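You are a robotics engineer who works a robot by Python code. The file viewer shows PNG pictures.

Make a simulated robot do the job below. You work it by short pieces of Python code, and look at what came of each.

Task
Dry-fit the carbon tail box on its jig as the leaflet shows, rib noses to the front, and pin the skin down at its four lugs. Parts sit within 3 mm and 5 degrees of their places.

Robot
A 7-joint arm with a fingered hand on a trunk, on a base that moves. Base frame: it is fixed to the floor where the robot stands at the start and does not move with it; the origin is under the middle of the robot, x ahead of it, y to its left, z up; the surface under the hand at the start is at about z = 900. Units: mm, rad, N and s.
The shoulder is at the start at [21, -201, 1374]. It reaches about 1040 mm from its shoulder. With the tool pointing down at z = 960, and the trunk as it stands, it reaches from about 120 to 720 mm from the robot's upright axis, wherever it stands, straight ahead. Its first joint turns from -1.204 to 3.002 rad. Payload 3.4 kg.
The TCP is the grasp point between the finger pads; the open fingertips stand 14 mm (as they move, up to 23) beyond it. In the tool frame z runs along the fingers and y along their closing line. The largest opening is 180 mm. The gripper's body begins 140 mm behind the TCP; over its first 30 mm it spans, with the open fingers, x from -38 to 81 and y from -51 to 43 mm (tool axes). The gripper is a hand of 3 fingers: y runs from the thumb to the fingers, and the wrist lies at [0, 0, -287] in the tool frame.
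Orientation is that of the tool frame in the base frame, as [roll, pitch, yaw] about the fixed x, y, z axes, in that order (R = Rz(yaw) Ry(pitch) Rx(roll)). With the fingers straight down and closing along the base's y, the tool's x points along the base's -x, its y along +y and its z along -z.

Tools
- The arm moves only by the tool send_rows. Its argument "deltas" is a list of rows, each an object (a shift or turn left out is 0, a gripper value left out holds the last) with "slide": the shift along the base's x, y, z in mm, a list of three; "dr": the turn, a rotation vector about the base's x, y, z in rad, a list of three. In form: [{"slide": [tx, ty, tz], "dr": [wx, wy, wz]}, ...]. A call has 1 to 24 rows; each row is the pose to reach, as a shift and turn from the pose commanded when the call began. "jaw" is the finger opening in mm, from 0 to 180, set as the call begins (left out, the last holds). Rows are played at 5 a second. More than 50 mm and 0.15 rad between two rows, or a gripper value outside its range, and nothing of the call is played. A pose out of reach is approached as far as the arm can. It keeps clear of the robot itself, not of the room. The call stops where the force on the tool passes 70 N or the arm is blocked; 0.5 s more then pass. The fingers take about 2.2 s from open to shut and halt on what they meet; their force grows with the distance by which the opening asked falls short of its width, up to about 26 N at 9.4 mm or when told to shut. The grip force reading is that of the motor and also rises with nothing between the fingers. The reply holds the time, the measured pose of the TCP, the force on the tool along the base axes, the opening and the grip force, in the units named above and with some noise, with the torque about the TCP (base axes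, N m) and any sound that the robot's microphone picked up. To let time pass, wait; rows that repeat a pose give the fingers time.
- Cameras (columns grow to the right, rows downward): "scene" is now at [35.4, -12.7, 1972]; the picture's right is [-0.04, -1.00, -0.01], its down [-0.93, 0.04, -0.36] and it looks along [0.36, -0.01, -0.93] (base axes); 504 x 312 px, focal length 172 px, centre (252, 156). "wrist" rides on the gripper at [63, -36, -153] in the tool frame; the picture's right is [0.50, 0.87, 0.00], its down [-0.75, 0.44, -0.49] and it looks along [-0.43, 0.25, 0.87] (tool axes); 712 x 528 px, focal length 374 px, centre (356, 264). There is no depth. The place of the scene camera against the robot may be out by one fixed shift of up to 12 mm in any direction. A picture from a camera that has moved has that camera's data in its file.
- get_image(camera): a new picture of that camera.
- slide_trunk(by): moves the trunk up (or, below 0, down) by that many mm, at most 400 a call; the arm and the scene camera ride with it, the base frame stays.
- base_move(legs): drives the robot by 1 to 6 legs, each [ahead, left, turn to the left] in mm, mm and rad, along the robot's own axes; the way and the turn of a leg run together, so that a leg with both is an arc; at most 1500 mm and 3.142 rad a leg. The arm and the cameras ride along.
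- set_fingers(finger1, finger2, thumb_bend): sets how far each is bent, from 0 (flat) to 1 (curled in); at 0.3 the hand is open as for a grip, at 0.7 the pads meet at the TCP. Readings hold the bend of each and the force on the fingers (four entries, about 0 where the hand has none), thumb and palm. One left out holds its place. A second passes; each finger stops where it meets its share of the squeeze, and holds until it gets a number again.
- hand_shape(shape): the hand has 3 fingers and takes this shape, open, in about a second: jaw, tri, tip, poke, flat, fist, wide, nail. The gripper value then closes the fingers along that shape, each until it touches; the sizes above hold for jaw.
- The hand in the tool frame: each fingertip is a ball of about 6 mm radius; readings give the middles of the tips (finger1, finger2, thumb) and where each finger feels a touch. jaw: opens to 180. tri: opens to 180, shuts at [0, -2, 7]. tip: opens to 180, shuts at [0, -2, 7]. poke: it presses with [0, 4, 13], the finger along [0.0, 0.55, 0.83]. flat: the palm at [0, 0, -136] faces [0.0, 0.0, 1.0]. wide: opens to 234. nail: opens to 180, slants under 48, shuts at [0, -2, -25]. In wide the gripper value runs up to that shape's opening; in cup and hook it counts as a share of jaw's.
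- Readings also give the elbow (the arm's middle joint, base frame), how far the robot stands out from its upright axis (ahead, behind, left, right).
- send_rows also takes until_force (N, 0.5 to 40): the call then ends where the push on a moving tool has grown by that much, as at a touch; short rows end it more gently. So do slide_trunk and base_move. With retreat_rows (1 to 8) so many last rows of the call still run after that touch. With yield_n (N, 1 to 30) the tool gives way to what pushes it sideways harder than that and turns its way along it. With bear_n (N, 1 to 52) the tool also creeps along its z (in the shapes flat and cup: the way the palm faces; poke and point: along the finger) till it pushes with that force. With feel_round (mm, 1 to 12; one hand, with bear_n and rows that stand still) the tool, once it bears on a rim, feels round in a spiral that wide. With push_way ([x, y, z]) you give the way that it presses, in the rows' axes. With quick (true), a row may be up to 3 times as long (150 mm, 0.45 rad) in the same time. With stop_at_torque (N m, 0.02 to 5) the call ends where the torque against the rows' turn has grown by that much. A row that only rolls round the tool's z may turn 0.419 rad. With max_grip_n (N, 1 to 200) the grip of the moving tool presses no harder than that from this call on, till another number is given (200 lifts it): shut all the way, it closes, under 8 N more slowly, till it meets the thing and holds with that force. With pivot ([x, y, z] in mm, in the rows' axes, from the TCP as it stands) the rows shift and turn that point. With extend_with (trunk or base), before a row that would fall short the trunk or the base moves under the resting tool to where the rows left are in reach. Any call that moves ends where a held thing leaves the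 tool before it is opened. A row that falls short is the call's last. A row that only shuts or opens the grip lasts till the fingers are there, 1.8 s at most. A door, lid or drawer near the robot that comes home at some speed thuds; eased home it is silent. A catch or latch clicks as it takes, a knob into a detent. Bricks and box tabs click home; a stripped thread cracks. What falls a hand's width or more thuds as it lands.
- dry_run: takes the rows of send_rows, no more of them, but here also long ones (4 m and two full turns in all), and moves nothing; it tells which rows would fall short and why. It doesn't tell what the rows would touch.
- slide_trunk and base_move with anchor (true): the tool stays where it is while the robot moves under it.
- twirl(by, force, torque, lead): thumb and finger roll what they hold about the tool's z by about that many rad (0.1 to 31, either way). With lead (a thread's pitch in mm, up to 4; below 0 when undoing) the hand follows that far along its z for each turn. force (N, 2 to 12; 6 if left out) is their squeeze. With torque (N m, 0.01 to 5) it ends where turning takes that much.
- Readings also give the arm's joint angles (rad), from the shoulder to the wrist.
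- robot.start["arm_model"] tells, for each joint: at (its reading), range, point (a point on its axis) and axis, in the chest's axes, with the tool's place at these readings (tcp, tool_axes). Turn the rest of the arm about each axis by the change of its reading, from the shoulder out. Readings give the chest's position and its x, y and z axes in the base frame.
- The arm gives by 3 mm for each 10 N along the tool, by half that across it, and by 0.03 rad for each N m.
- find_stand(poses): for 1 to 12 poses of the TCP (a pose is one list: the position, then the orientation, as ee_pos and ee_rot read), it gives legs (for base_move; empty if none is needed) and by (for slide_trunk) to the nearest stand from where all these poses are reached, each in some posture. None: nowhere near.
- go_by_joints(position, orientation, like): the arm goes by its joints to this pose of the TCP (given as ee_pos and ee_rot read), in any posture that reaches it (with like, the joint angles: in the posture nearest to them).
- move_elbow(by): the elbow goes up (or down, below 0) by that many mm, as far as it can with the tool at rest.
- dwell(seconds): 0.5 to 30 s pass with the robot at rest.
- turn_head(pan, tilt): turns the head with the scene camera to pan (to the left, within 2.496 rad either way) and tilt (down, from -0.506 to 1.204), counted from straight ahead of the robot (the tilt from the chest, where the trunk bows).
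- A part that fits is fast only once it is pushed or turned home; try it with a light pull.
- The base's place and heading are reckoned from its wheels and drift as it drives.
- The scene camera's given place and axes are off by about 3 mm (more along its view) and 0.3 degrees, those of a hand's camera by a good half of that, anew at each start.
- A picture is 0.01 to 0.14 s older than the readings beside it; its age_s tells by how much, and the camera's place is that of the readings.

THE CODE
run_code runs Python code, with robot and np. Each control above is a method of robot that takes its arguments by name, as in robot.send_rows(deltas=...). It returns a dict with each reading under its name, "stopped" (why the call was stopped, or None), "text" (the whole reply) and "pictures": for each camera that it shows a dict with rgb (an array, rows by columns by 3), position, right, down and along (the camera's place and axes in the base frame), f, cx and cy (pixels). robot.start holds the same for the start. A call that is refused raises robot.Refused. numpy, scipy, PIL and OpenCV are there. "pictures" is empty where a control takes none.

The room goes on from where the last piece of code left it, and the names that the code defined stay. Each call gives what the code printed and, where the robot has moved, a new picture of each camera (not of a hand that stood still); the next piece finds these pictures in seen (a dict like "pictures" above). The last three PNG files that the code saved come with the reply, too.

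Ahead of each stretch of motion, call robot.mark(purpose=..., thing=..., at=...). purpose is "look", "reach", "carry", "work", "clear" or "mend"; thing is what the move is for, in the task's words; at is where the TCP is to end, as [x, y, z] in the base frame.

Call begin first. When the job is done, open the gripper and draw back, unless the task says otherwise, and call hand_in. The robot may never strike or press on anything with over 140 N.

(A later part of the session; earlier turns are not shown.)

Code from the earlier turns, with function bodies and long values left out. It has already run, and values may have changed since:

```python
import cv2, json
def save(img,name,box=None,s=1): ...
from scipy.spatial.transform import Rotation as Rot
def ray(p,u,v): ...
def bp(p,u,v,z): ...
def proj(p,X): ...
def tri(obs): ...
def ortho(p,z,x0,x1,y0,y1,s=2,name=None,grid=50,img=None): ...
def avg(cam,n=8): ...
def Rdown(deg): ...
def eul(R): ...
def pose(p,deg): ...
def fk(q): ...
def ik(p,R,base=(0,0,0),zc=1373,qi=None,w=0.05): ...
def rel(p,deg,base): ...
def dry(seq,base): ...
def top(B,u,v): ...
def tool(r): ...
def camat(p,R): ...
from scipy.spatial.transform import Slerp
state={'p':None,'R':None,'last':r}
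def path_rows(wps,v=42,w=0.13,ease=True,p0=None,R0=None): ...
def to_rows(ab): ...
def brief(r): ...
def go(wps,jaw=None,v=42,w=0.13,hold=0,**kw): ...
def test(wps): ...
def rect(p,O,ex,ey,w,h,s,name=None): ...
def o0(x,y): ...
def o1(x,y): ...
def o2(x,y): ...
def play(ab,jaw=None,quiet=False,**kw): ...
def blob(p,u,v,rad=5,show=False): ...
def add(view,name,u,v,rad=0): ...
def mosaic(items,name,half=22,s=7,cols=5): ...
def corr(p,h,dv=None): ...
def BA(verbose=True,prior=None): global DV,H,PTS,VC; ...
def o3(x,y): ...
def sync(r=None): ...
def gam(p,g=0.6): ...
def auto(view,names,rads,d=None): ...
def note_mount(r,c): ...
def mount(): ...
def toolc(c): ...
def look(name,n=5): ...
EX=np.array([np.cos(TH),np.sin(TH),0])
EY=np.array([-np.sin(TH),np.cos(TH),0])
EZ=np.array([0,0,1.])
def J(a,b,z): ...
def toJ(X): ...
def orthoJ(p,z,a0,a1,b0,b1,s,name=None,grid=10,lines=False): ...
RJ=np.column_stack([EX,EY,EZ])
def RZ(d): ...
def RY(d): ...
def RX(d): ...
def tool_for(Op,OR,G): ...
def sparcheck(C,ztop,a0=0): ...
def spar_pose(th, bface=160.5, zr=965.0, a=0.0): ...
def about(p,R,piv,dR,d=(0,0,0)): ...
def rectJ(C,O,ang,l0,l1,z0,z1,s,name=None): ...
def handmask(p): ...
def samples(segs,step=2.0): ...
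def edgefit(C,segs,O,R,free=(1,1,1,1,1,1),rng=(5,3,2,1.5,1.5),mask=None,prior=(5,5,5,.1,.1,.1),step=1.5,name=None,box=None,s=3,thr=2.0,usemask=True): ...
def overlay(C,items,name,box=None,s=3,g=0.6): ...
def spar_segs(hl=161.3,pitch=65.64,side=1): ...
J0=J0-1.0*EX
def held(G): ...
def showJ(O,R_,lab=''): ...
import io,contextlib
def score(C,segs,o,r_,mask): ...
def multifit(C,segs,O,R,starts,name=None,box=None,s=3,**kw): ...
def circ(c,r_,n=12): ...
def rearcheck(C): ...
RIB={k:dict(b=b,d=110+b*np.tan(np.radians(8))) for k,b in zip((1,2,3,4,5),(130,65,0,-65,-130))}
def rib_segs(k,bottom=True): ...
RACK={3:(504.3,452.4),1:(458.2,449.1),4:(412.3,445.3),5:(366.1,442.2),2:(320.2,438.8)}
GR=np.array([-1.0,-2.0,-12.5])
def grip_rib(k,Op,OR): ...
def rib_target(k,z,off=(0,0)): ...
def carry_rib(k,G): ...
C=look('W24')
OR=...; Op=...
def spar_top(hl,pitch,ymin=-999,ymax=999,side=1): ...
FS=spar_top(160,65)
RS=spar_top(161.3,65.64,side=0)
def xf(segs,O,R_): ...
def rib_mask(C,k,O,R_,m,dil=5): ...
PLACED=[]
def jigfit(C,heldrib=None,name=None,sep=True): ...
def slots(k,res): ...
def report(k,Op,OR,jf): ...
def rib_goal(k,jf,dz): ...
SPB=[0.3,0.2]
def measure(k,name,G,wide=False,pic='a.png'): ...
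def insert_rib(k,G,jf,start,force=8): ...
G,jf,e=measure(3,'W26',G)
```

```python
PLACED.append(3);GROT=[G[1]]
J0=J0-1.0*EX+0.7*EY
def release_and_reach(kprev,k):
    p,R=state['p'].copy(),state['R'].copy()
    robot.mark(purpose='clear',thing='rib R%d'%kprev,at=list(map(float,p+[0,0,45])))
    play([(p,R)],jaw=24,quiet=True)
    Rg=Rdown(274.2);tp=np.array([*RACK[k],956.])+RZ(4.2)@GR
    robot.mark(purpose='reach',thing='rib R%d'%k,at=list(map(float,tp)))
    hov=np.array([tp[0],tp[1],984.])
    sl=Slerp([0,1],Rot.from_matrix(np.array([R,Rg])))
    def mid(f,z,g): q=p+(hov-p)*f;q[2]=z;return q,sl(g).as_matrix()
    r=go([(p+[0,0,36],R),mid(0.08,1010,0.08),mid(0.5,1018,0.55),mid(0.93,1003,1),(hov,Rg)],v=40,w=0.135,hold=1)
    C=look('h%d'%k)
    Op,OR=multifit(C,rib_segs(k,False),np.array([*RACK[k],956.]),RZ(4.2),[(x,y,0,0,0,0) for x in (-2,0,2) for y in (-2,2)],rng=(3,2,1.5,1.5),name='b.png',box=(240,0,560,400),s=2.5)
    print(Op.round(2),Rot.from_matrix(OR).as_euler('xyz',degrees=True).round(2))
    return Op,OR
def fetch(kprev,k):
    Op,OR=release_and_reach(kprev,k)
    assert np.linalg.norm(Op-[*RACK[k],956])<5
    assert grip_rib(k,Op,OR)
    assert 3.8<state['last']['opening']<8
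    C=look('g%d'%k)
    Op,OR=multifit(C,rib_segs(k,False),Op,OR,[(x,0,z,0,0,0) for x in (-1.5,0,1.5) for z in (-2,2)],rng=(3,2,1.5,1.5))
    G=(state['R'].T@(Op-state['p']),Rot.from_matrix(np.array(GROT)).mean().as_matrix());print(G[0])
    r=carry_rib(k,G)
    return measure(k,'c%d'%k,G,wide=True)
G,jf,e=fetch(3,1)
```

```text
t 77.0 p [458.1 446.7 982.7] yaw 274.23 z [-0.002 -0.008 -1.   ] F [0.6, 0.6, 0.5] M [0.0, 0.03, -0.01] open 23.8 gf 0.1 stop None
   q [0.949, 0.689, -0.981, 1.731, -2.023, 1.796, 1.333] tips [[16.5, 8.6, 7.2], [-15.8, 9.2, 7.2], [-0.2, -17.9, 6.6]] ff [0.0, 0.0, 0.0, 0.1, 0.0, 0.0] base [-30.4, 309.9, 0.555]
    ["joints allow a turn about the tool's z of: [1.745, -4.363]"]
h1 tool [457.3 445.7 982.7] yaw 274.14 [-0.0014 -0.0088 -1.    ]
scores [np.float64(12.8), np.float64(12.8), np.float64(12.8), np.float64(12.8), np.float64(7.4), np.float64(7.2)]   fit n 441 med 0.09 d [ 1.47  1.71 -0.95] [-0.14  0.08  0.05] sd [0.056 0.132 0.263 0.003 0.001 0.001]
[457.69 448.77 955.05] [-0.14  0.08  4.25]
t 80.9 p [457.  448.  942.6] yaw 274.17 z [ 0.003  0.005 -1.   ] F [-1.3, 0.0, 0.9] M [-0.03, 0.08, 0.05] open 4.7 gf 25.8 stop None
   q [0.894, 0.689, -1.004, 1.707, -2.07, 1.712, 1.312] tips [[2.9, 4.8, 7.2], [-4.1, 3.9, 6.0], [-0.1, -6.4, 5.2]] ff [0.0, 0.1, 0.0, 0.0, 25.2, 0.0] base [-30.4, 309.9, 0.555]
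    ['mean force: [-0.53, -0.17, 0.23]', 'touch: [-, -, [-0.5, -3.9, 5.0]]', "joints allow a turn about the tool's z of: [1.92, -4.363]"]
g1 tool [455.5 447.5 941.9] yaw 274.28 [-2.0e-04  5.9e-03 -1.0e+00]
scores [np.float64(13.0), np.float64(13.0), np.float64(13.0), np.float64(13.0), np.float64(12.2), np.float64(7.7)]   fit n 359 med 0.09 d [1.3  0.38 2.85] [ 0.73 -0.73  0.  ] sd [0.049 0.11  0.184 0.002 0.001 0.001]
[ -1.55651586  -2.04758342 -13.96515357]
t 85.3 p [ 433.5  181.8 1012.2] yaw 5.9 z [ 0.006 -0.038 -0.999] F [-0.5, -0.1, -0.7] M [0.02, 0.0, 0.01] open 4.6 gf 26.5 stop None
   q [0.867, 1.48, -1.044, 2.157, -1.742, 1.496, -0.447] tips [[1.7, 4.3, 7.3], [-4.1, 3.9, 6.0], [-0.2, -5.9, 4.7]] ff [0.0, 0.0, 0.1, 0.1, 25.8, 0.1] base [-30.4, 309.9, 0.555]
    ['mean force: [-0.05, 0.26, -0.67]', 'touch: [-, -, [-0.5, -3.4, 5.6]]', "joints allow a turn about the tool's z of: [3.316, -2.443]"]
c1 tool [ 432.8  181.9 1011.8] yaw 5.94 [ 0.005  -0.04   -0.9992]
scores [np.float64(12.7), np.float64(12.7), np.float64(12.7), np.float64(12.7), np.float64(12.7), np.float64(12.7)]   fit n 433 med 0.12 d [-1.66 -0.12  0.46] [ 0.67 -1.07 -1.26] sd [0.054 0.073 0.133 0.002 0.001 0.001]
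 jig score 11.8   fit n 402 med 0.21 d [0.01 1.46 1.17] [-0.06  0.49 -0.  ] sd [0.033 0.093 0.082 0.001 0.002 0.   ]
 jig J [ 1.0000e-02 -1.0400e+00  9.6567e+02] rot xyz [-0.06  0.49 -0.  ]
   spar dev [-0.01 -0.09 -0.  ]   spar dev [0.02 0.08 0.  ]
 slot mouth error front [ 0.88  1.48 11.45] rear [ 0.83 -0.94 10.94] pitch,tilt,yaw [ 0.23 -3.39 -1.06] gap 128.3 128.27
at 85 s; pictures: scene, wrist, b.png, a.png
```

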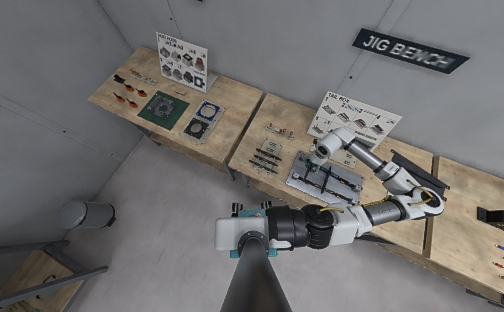

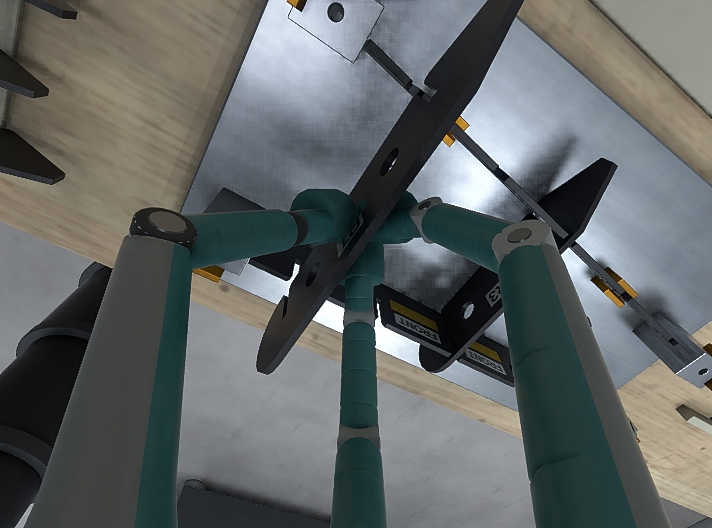

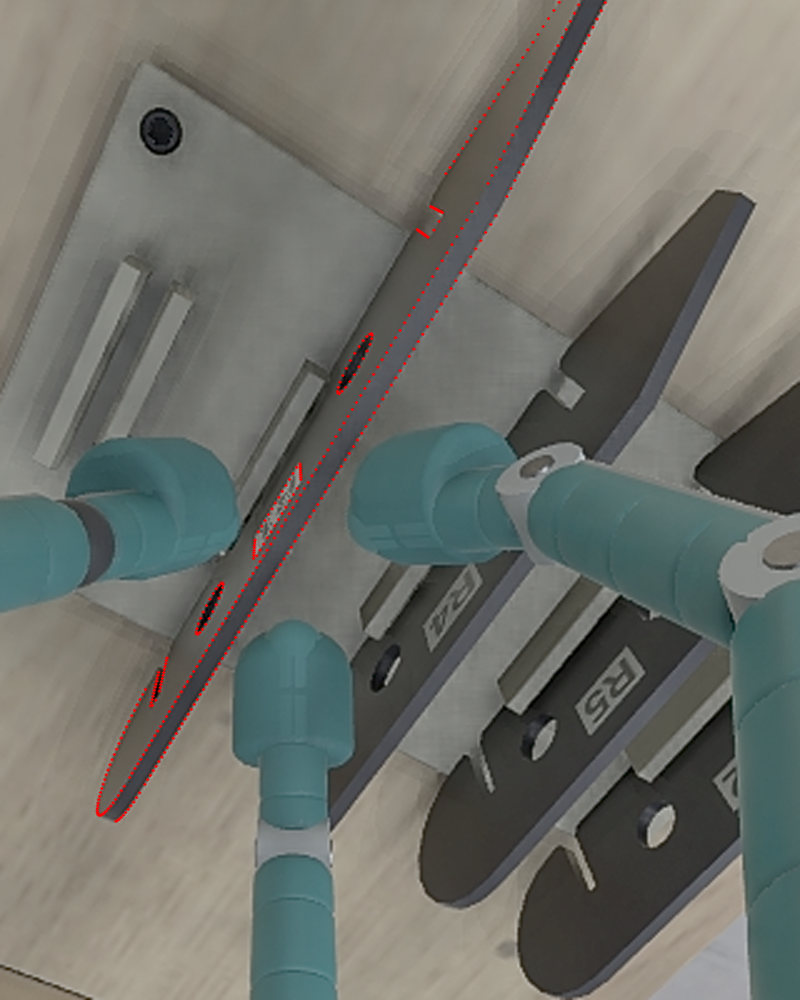

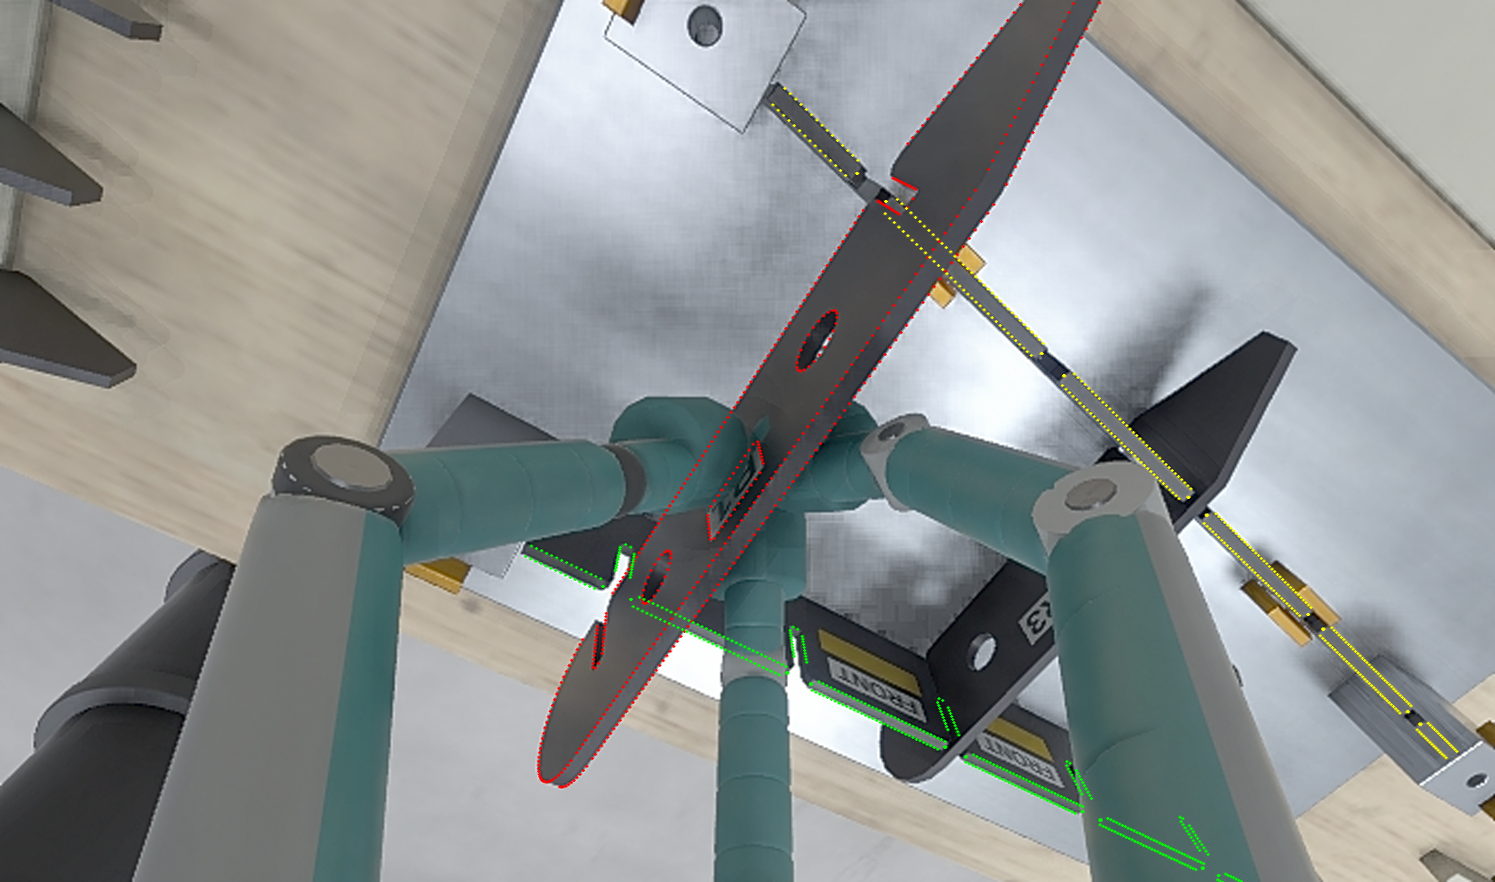

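```python
def align_insert(k,G,jf):
    r=go([tool_for(*rib_goal(k,jf,53),G)],v=3,w=0.02,hold=1)
    G,jf,e=measure(k,'a%d'%k,G,pic='b.png')
    if max(abs(e[0][:2]).max(),abs(e[1][:2]).max())>2.0 or abs(e[2]).max()>1.5:
        print('not inserted');return G,jf,e
    r=insert_rib(k,G,jf,53)
    return measure(k,'i%d'%k,G)
G,jf,e=align_insert(1,G,jf)
```

```text
t 86.6 p [ 431.7  185.2 1002.2] yaw 6.65 z [ 0.023 -0.096 -0.995] F [0.9, -0.1, -1.1] M [0.01, -0.01, -0.02] open 4.6 gf 26.2 stop None
   q [0.871, 1.419, -1.051, 2.162, -1.805, 1.569, -0.403] tips [[1.7, 4.3, 7.3], [-4.1, 3.9, 6.0], [-0.2, -5.9, 4.7]] ff [0.1, 0.1, 0.0, 0.0, 25.8, 0.0] base [-30.4, 309.9, 0.555]
    ['touch: [-, -, [0.7, -3.9, 4.9]]', "joints allow a turn about the tool's z of: [3.316, -2.443]"]
a1 tool [ 431.7  186.  1003.1] yaw 6.75 [ 0.0221 -0.0961 -0.9951]
scores [np.float64(12.6), np.float64(12.6), np.float64(12.6), np.float64(12.6), np.float64(12.6)]   fit n 427 med 0.12 d [-0.05  0.06 -0.05] [-1.97 -0.07 -0.04] sd [0.058 0.081 0.136 0.002 0.001 0.001]
 jig score 12.4   fit n 441 med 0.23 d [-1.48  3.06  0.89] [-0.13  0.37  0.01] sd [0.029 0.117 0.078 0.001 0.002 0.   ]
 jig J [5.2000e-01 5.6000e-01 9.6539e+02] rot xyz [-0.13  0.37  0.01]
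   spar dev [-0.01 -0.15  0.  ]   spar dev [ 0.02  0.09 -0.  ]
 slot mouth error front [0.04 1.25 2.15] rear [0.02 0.37 2.92] pitch,tilt,yaw [-0.34 -0.24 -0.33] gap 128.29 128.27
t 89.9 p [432.1 183.2 949.5] yaw 7.39 z [ 0.022 -0.095 -0.995] F [-0.7, 0.7, 3.4] M [-0.02, 0.03, 0.02] open 4.7 gf 25.9 stop None
   q [0.791, 1.388, -1.101, 2.119, -1.899, 1.47, -0.412] tips [[1.7, 4.3, 7.3], [-4.1, 3.9, 6.0], [-0.2, -5.9, 4.7]] ff [0.0, 0.0, 0.0, 0.0, 26.5, 0.1] base [-30.4, 309.9, 0.555]
    ['touch: [-, -, [-0.7, -4.3, 5.0]]', "joints allow a turn about the tool's z of: [3.316, -2.443]"]
i1 tool [430.8 183.7 950.4] yaw 7.28 [ 0.0245 -0.096  -0.9951]
scores [np.float64(11.5), np.float64(11.5), np.float64(11.5), np.float64(11.5), np.float64(11.5)]   fit n 402 med 0.1 d [ 0.02 -0.05  0.3 ] [ 0.19 -1.31 -1.35] sd [0.054 0.077 0.141 0.002 0.001 0.001]
 jig score 13.4   fit n 340 med 0.19 d [-0.44  2.13  0.81] [-0.15 -0.   -0.1 ] sd [0.023 0.085 0.056 0.    0.001 0.   ]
 jig J [-4.4000e-01 -3.7000e-01  9.6531e+02] rot xyz [-0.15 -0.   -0.1 ]
   spar dev [-0.01  0.03 -0.  ]   spar dev [ 0.   -0.01 -0.  ]
 slot mouth error front [ -0.38  -0.41 -50.07] rear [ -0.39  -0.37 -50.32] pitch,tilt,yaw [ 0.11 -0.05 -0.04] gap 128.28 128.27
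at 90 s; pictures: scene, wrist, b.png, a.png
```

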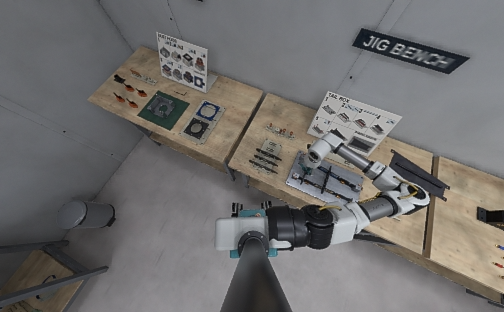

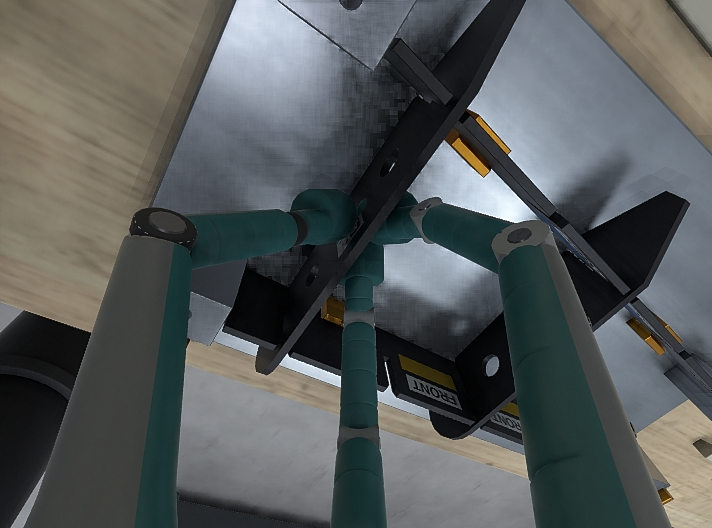

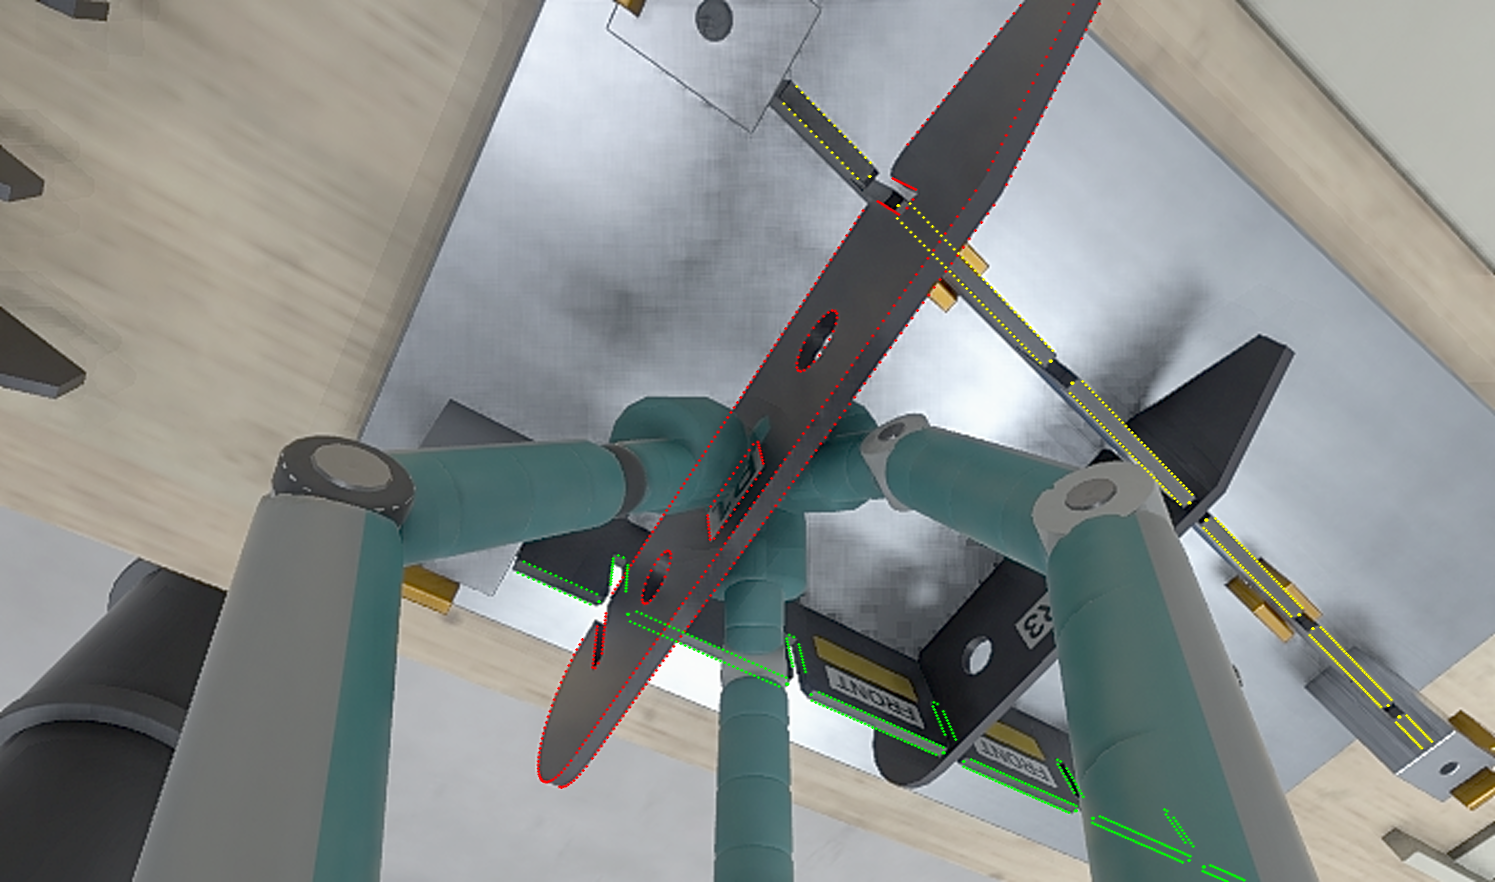

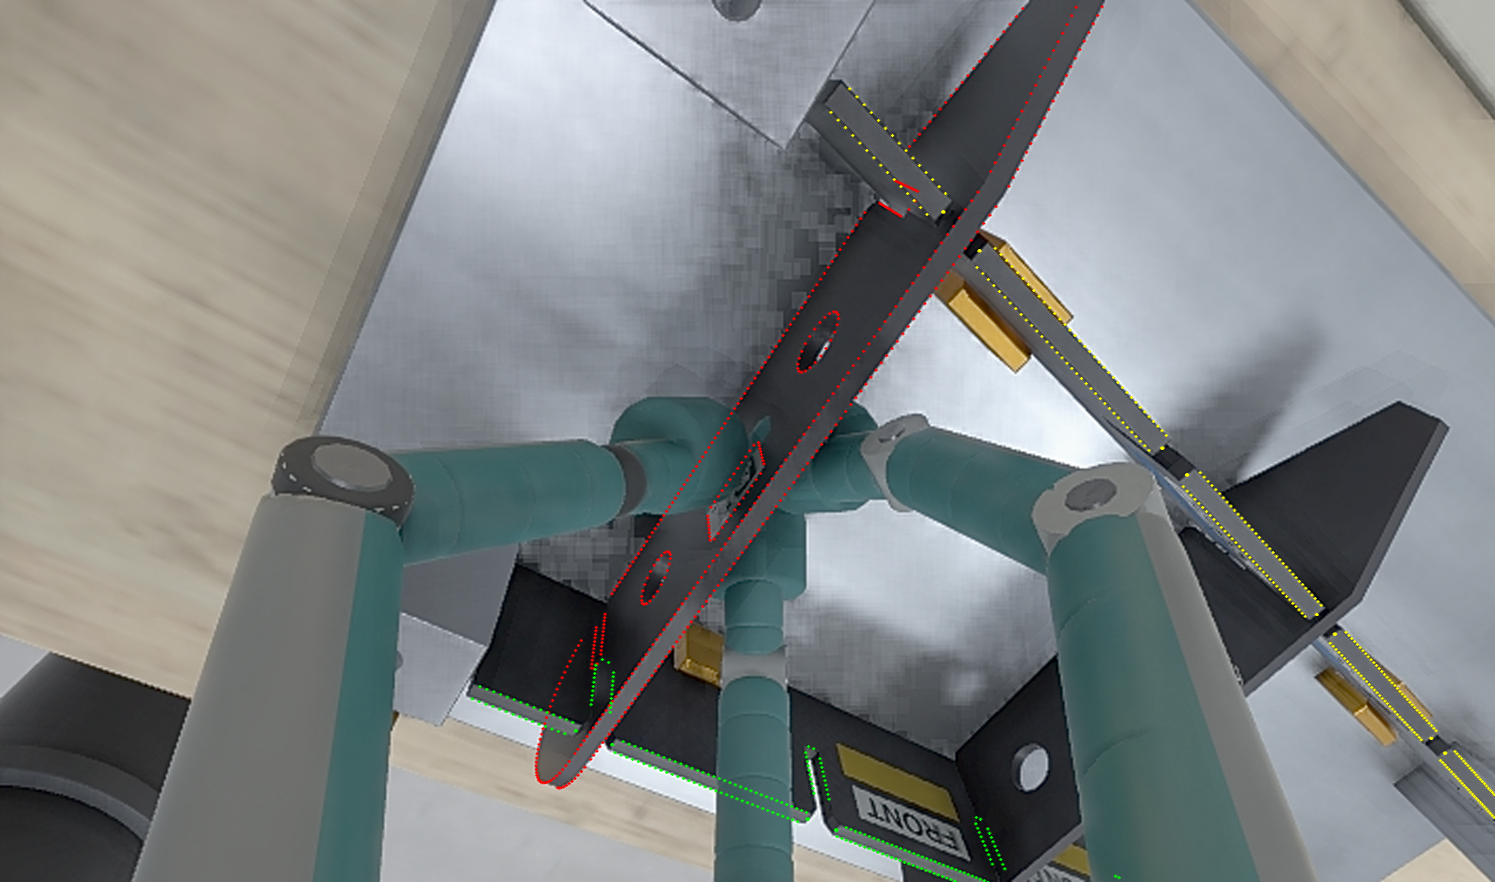

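```python
PLACED.append(1);GROT.append(G[1])
G,jf,e=fetch(1,4)
```

```text
t 95.8 p [412.9 442.9 982.8] yaw 274.17 z [-0.002 -0.004 -1.   ] F [-0.3, -0.5, 0.1] M [0.0, -0.01, 0.01] open 23.6 gf 0.1 stop None
   q [0.988, 0.716, -1.08, 1.857, -1.97, 1.763, 1.478] tips [[16.1, 8.8, 7.4], [-15.4, 9.0, 6.1], [-0.4, -17.9, 7.5]] ff [0.1, 0.0, 0.1, 0.0, 0.0, 0.0] base [-30.4, 309.9, 0.555]
    ["joints allow a turn about the tool's z of: [1.571, -4.538]"]
h4 tool [412.6 442.5 981.9] yaw 274.13 [-8.0e-04 -2.2e-03 -1.0e+00]
scores [np.float64(13.2), np.float64(13.2), np.float64(13.2), np.float64(12.8), np.float64(7.0), np.float64(6.6)]   fit n 424 med 0.1 d [ 0.44  1.9  -1.13] [0.22 0.04 0.01] sd [0.046 0.114 0.204 0.003 0.001 0.001]
[412.75 445.24 954.87] [0.22 0.04 4.21]
t 99.5 p [410.3 446.8 941.6] yaw 274.17 z [-0.003 -0.    -1.   ] F [-0.3, -0.2, 0.3] M [-0.01, 0.01, 0.03] open 3.9 gf 25.8 stop None
   q [0.935, 0.707, -1.112, 1.82, -2.028, 1.696, 1.456] tips [[2.5, 4.0, 7.1], [-4.2, 3.8, 5.8], [0.2, -5.9, 5.4]] ff [0.0, 0.1, 0.0, 0.1, 24.4, 0.1] base [-30.4, 309.9, 0.555]
    ['mean force: [-0.11, -0.3, -0.01]', 'touch: [-, -, [-0.2, -3.4, 5.2]]', "joints allow a turn about the tool's z of: [1.745, -4.538]"]
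g4 tool [410.7 445.5 941.6] yaw 274.2 [-1.1e-03 -6.0e-04 -1.0e+00]
scores [np.float64(12.8), np.float64(12.8), np.float64(12.8), np.float64(12.8), np.float64(7.8), np.float64(6.0)]   fit n 357 med 0.1 d [1.36 0.06 3.69] [ 0.71 -0.08  0.02] sd [0.051 0.101 0.186 0.003 0.001 0.001]
[  0.3583866   -1.91528248 -14.91944758]
t 104.0 p [ 429.9  -13.1 1008.4] yaw 6.82 z [ 0.015 -0.069 -0.997] F [-0.1, 0.4, -0.9] M [-0.01, 0.02, -0.02] open 4.3 gf 25.8 stop None
   q [0.803, 2.011, -1.281, 2.096, -1.583, 1.087, -0.981] tips [[2.6, 4.8, 6.9], [-2.9, 4.8, 6.6], [-0.4, -5.9, 4.6]] ff [0.0, 0.0, 0.0, 0.0, 25.7, 0.0] base [-30.4, 309.9, 0.555]
    ['mean force: [-0.1, -0.12, -0.21]', 'touch: [-, -, [0.0, -2.6, 5.8]]', "joints allow a turn about the tool's z of: [4.014, -1.92]"]
c4 tool [ 430.3  -12.  1009.8] yaw 6.84 [ 0.0143 -0.0678 -0.9976]
scores [np.float64(13.0), np.float64(13.0), np.float64(13.0), np.float64(13.0), np.float64(13.0), np.float64(5.0)]   fit n 390 med 0.11 d [-1.15 -0.42  0.32] [1.31 3.7  0.73] sd [0.059 0.092 0.151 0.002 0.001 0.001]
 jig score 13.2   fit n 344 med 0.17 d [-0.01  1.53  1.17] [-0.11  0.51  0.01] sd [0.026 0.062 0.072 0.001 0.002 0.   ]
 jig J [-1.0000e-02  1.5300e+00  9.6567e+02] rot xyz [-0.11  0.51  0.  ]
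   spar dev [-0.02  0.03  0.  ]   spar dev [0.01 0.   0.  ]
 slot mouth error front [-0.78 -6.14 10.27] rear [-0.92 -1.63  8.72] pitch,tilt,yaw [0.88 1.51 2.51] gap 100.9 100.86
at 104 s; pictures: scene, wrist, b.png, a.png
```

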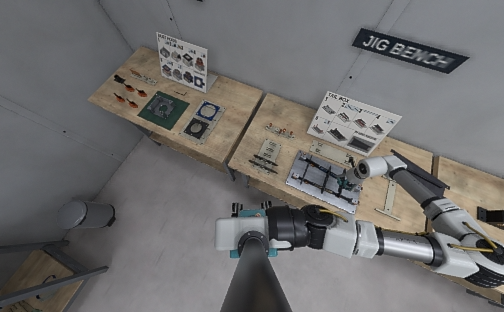

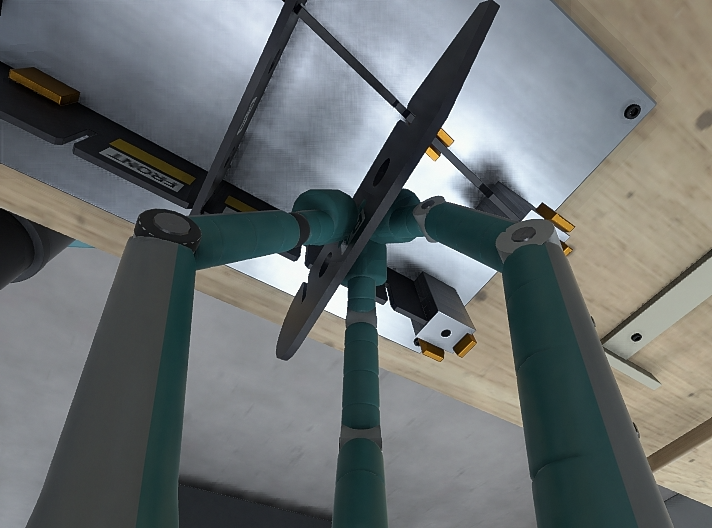

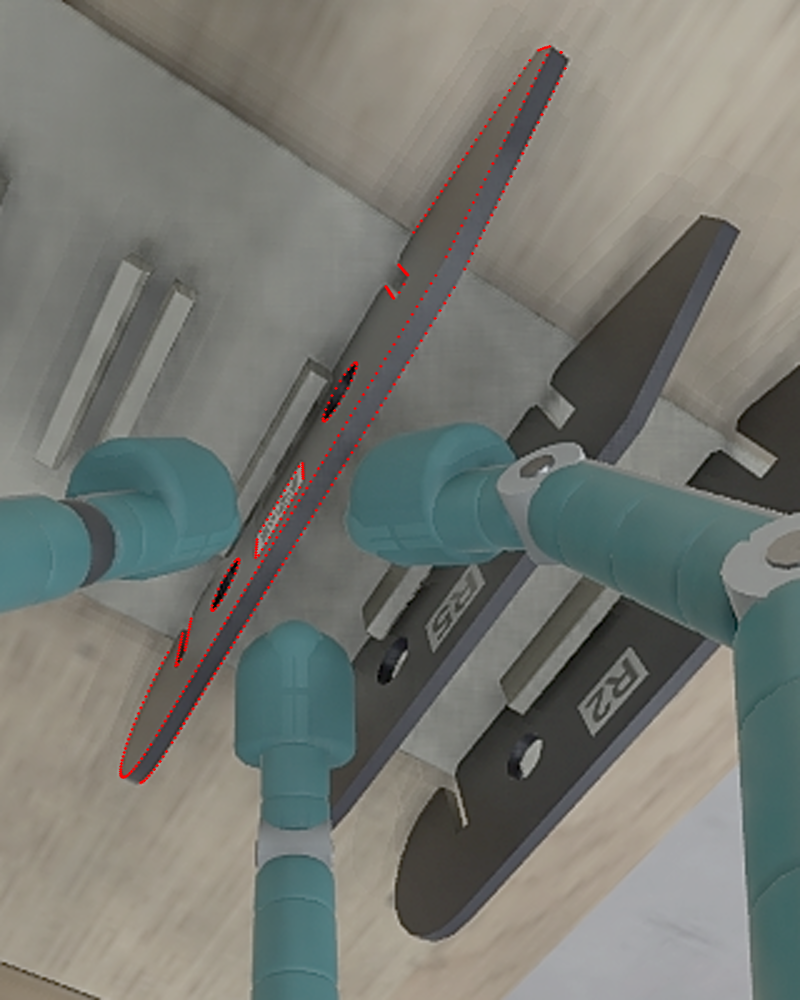

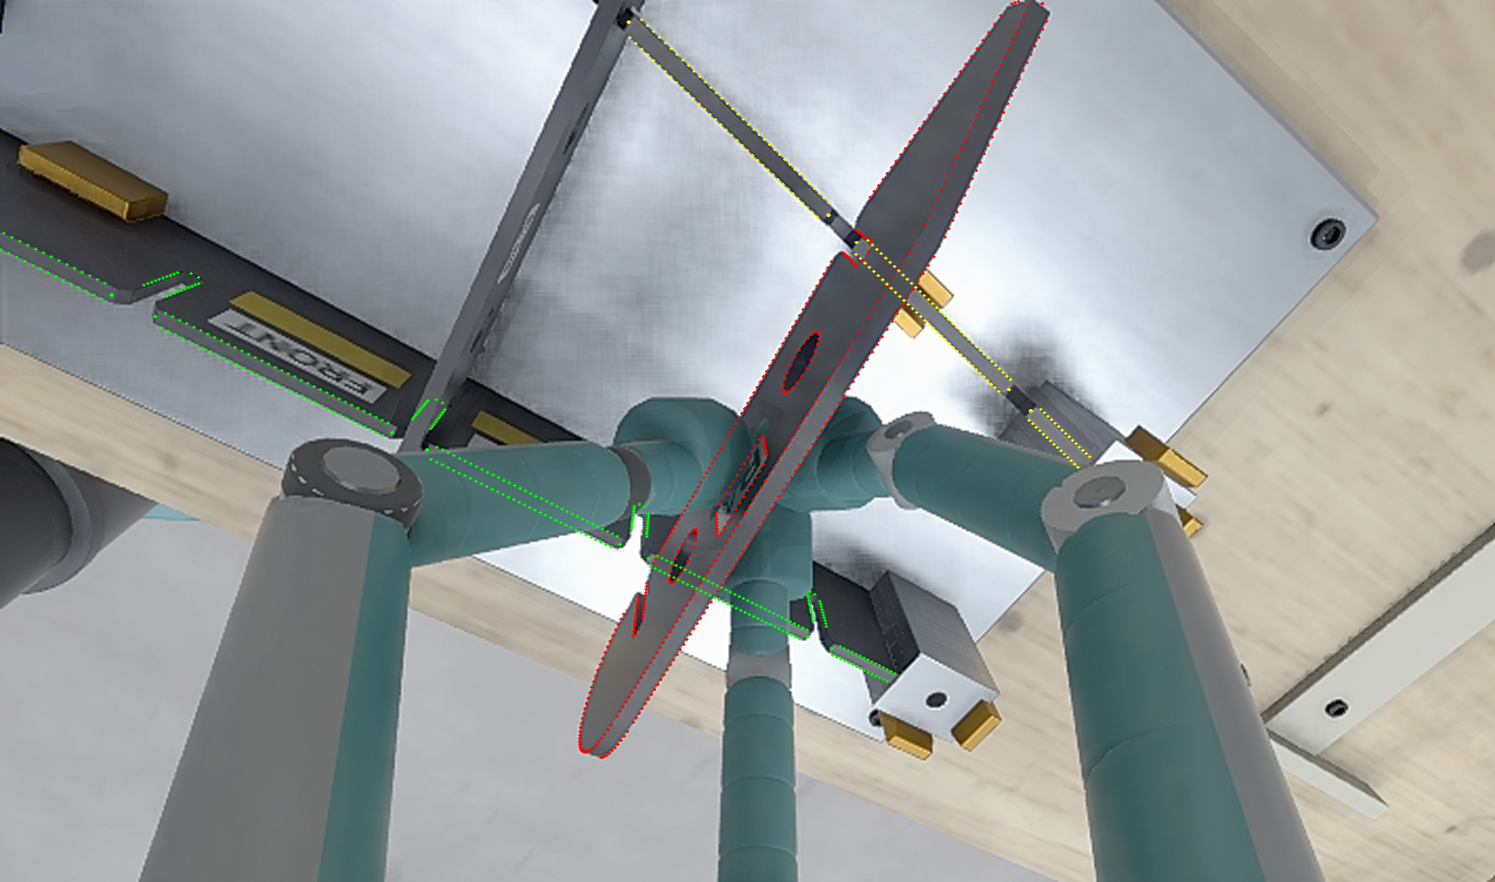

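```python
G,jf,e=align_insert(4,G,jf)
```

```text
t 105.3 p [ 429.6  -10.9 1003.8] yaw 3.9 z [ 0.031 -0.046 -0.998] F [0.3, 0.4, -0.7] M [0.02, 0.0, 0.0] open 4.3 gf 26.2 stop None
   q [0.806, 2.018, -1.309, 2.101, -1.587, 1.038, -0.935] tips [[2.6, 4.8, 6.9], [-2.9, 4.8, 6.6], [-0.4, -5.9, 4.6]] ff [0.0, 0.1, 0.0, 0.0, 25.7, 0.1] base [-30.4, 309.9, 0.555]
    ['touch: [-, -, [0.2, -3.1, 6.3]]', "joints allow a turn about the tool's z of: [3.84, -1.92]"]
a4 tool [ 430.7  -10.9 1002.9] yaw 3.92 [ 0.0327 -0.0456 -0.9984]
scores [np.float64(13.3), np.float64(13.3), np.float64(13.3), np.float64(13.3), np.float64(13.3)]   fit n 390 med 0.11 d [ 0.02 -0.09  0.12] [-2.01 -0.01  0.02] sd [0.051 0.09  0.159 0.002 0.001 0.001]
 jig score 13.3   fit n 344 med 0.19 d [0.26 2.16 0.29] [-0.09  0.   -0.04] sd [0.024 0.1   0.065 0.001 0.002 0.001]
 jig J [ 2.6000e-01 -3.4000e-01  9.6479e+02] rot xyz [-0.09  0.   -0.04]
   spar dev [-0.04  0.44  0.  ]   spar dev [ 0.12  0.84 -0.  ]
 slot mouth error front [ 0.43 -0.23  3.29] rear [ 0.27 -1.13  3.21] pitch,tilt,yaw [ 0.05  0.27 -0.34] gap 101.03 100.86
t 108.9 p [431.4 -10.1 949.7] yaw 4.41 z [ 0.037 -0.031 -0.999] F [-0.5, 0.4, 2.6] M [-0.01, -0.02, 0.01] open 4.4 gf 25.9 stop None
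   q [0.763, 1.937, -1.395, 2.051, -1.665, 0.918, -0.902] tips [[2.6, 4.8, 6.9], [-2.9, 4.8, 6.6], [-0.4, -5.9, 4.6]] ff [0.0, 0.0, 0.0, 0.0, 26.6, 0.0] base [-30.4, 309.9, 0.555]
    ['touch: [-, -, [-0.3, -3.1, 5.2]]', "joints allow a turn about the tool's z of: [3.84, -2.094]"]
i4 tool [430.5 -11.2 948.8] yaw 4.51 [ 0.0364 -0.0327 -0.9988]
scores [np.float64(12.2), np.float64(12.2), np.float64(12.2), np.float64(12.2), np.float64(12.2)]   fit n 389 med 0.11 d [-0.29  0.22 -0.22] [ 2.29 -0.08 -0.11] sd [0.052 0.085 0.169 0.002 0.001 0.001]
 jig score 14.1   fit n 332 med 0.19 d [-0.06  1.93 -0.07] [-0.16  0.12  0.14] sd [0.021 0.076 0.044 0.001 0.003 0.   ]
 jig J [-6.0000e-02 -5.7000e-01  9.6443e+02] rot xyz [-0.16  0.12  0.14]
   spar dev [-0.03  0.03 -0.  ]   spar dev [ 0.01  0.01 -0.  ]
 slot mouth error front [ 1.300e-01 -3.000e-02 -5.072e+01] rear [  0.08   0.1  -50.68] pitch,tilt,yaw [-0.02 -0.58  0.  ] gap 100.91 100.86
at 109 s; pictures: scene, wrist, b.png, a.png
```

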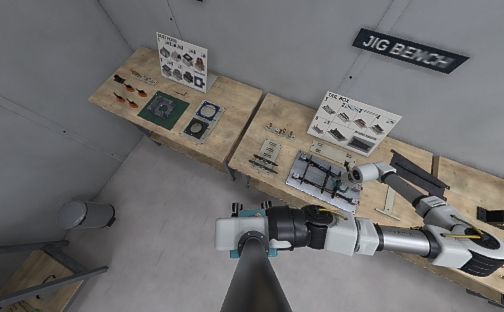

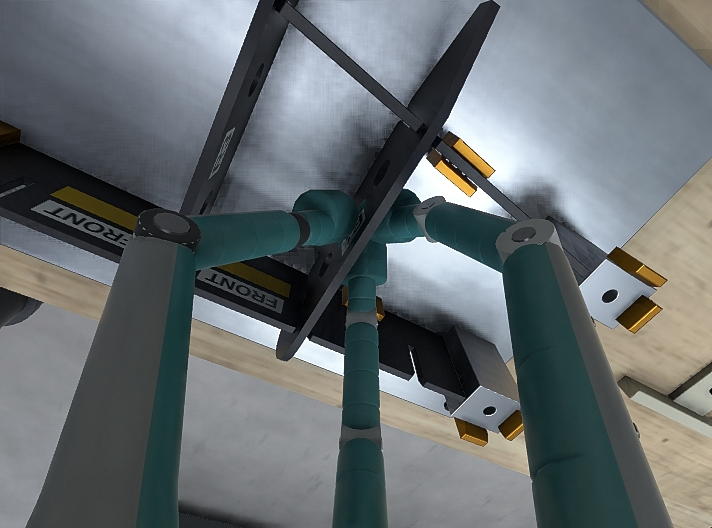

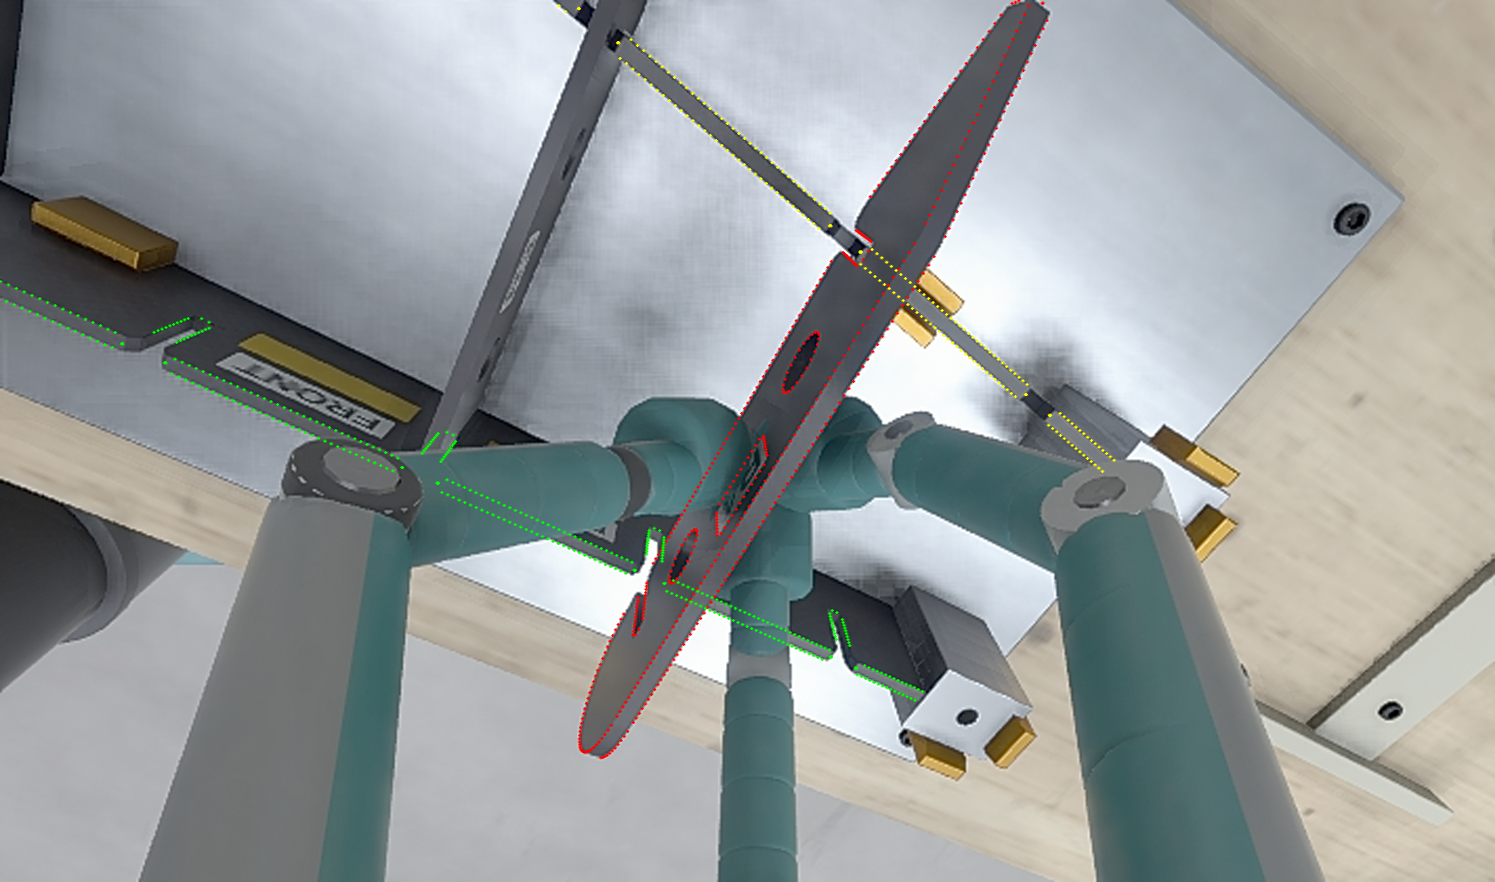

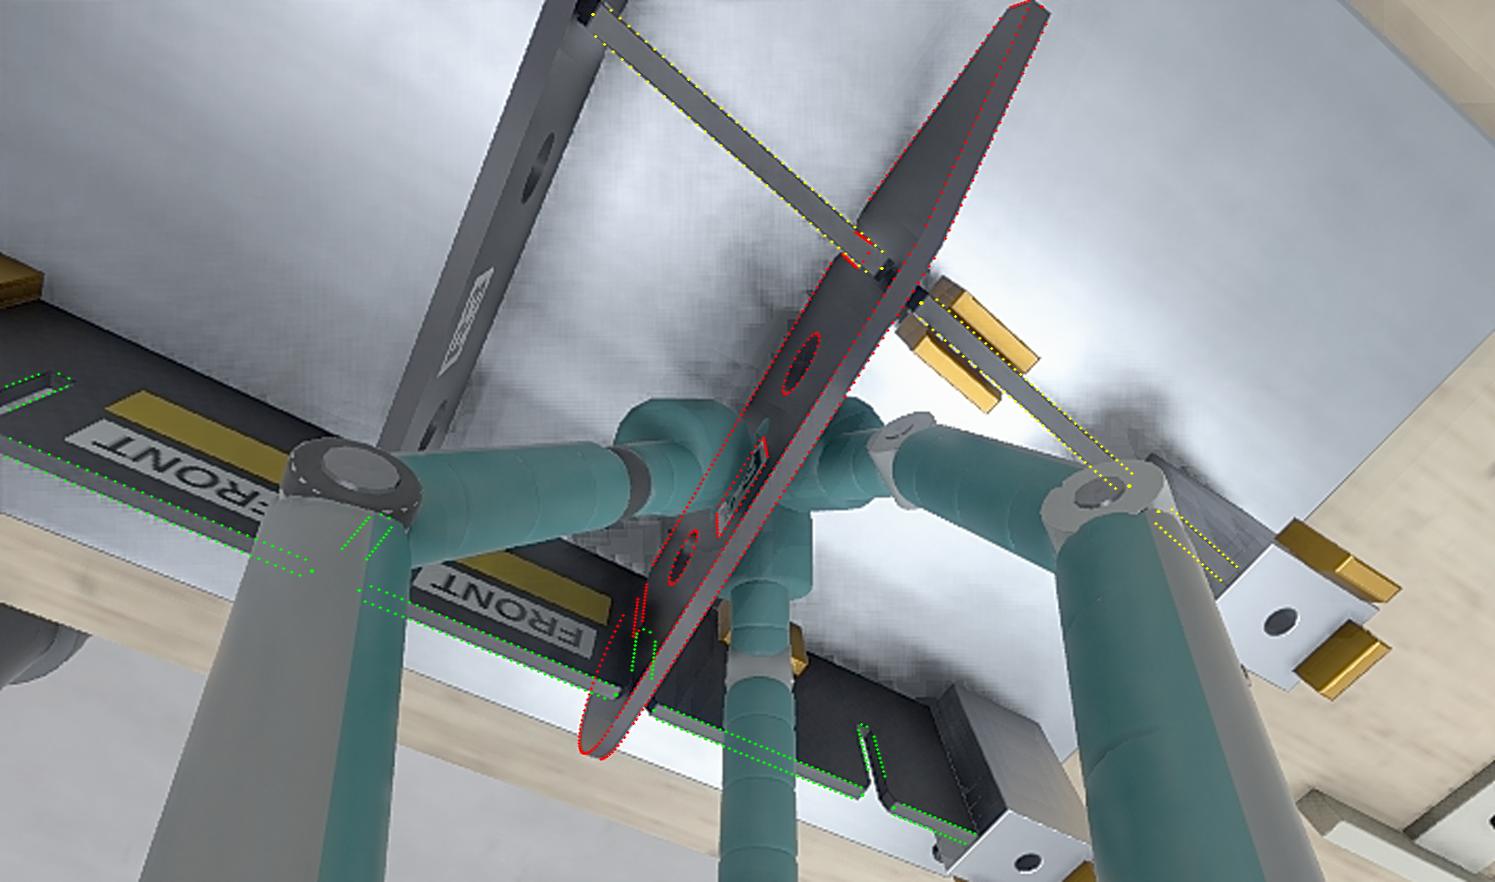

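```python
PLACED.append(4);GROT.append(G[1])
GR=np.array([-1.0,-2.0,-11.0])
G,jf,e=fetch(4,5)
```

```text
t 114.0 p [365.2 440.1 983.9] yaw 274.23 z [ 0.002  0.    -1.   ] F [-0.4, 0.7, 0.0] M [0.02, 0.01, 0.0] open 24.1 gf 0.0 stop None
   q [0.979, 0.7, -1.119, 1.969, -1.974, 1.773, 1.606] tips [[16.2, 9.3, 8.4], [-16.0, 9.5, 7.3], [0.1, -18.3, 6.8]] ff [0.1, 0.0, 0.0, 0.0, 0.0, 0.0] base [-30.4, 309.9, 0.555]
    ["joints allow a turn about the tool's z of: [1.571, -4.712]"]
h5 tool [365.5 441.6 982.1] yaw 274.15 [-0.0012  0.0026 -1.    ]
scores [np.float64(12.8), np.float64(12.8), np.float64(12.8), np.float64(12.8), np.float64(7.1), np.float64(6.9)]   fit n 409 med 0.08 d [ 0.42  2.19 -1.55] [0.12 0.12 0.02] sd [0.052 0.151 0.238 0.004 0.001 0.001]
[366.5  442.42 954.45] [0.12 0.12 4.22]
t 117.5 p [365.1 440.7 943.9] yaw 274.23 z [ 0.001  0.002 -1.   ] F [-1.7, -0.4, -0.1] M [0.0, 0.04, -0.01] open 5.8 gf 25.7 stop None
   q [0.927, 0.703, -1.15, 1.937, -2.033, 1.707, 1.58] tips [[3.1, 4.3, 6.2], [-3.9, 4.1, 6.6], [0.1, -6.4, 4.8]] ff [0.0, 0.0, 0.1, 0.0, 22.3, 0.0] base [-30.4, 309.9, 0.555]
    ['mean force: [-0.55, -0.1, 0.0]', 'touch: [-, -, [-0.3, -4.4, 4.6]]', "joints allow a turn about the tool's z of: [1.571, -4.712]"]
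g5 tool [364.1 441.1 944.6] yaw 274.24 [-0.0016  0.0041 -1.    ]
scores [np.float64(12.7), np.float64(12.7), np.float64(12.7), np.float64(12.7), np.float64(12.7), np.float64(5.0)]   fit n 356 med 0.11 d [2.11 0.07 0.12] [ 0.27  1.11 -0.03] sd [0.043 0.122 0.159 0.003 0.001 0.001]
[ -1.29789794  -3.07513324 -11.97188091]
t 123.0 p [ 432.   -79.5 1009.6] yaw 5.9 z [ 0.025 -0.058 -0.998] F [-0.8, 0.7, -0.8] M [0.03, -0.02, 0.01] open 6.3 gf 26.4 stop None
   q [0.878, 2.114, -1.429, 2.004, -1.513, 1.012, -1.201] tips [[3.1, 4.3, 6.2], [-3.9, 4.1, 6.6], [0.9, -6.2, 4.7]] ff [0.0, 0.1, 0.2, 0.0, 24.7, 0.1] base [-30.4, 309.9, 0.555]
    ['mean force: [0.2, -0.09, -0.57]', 'touch: [-, -, [-0.4, -4.5, 5.5]]', "joints allow a turn about the tool's z of: [4.189, -1.745]"]
c5 tool [ 432.1  -78.4 1011.2] yaw 6.01 [ 0.026  -0.0584 -0.998 ]
scores [np.float64(13.6), np.float64(6.8), np.float64(6.1), np.float64(5.9), np.float64(5.7), np.float64(5.6)]   fit n 382 med 0.11 d [-2.72 -0.02  0.29] [-0.7  -4.17  0.4 ] sd [0.04  0.095 0.126 0.002 0.001 0.001]
 jig score 14.1   fit n 162 med 0.22 d [-0.23 -0.73 -0.21] [-0.46  0.06  0.22] sd [0.081 0.061 0.153 0.002 0.003 0.001]
 jig J [-2.3000e-01  1.7700e+00  9.6429e+02] rot xyz [-0.46  0.06  0.22]
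   spar dev [-0.01 -0.01 -0.  ]   spar dev [0.05 0.03 0.  ]
 slot mouth error front [ 0.   -3.42  7.35] rear [-0.08 -2.83  8.82] pitch,tilt,yaw [-0.92 -2.68  0.37] gap 91.79 91.73
at 123 s; pictures: scene, wrist, b.png, a.png
```

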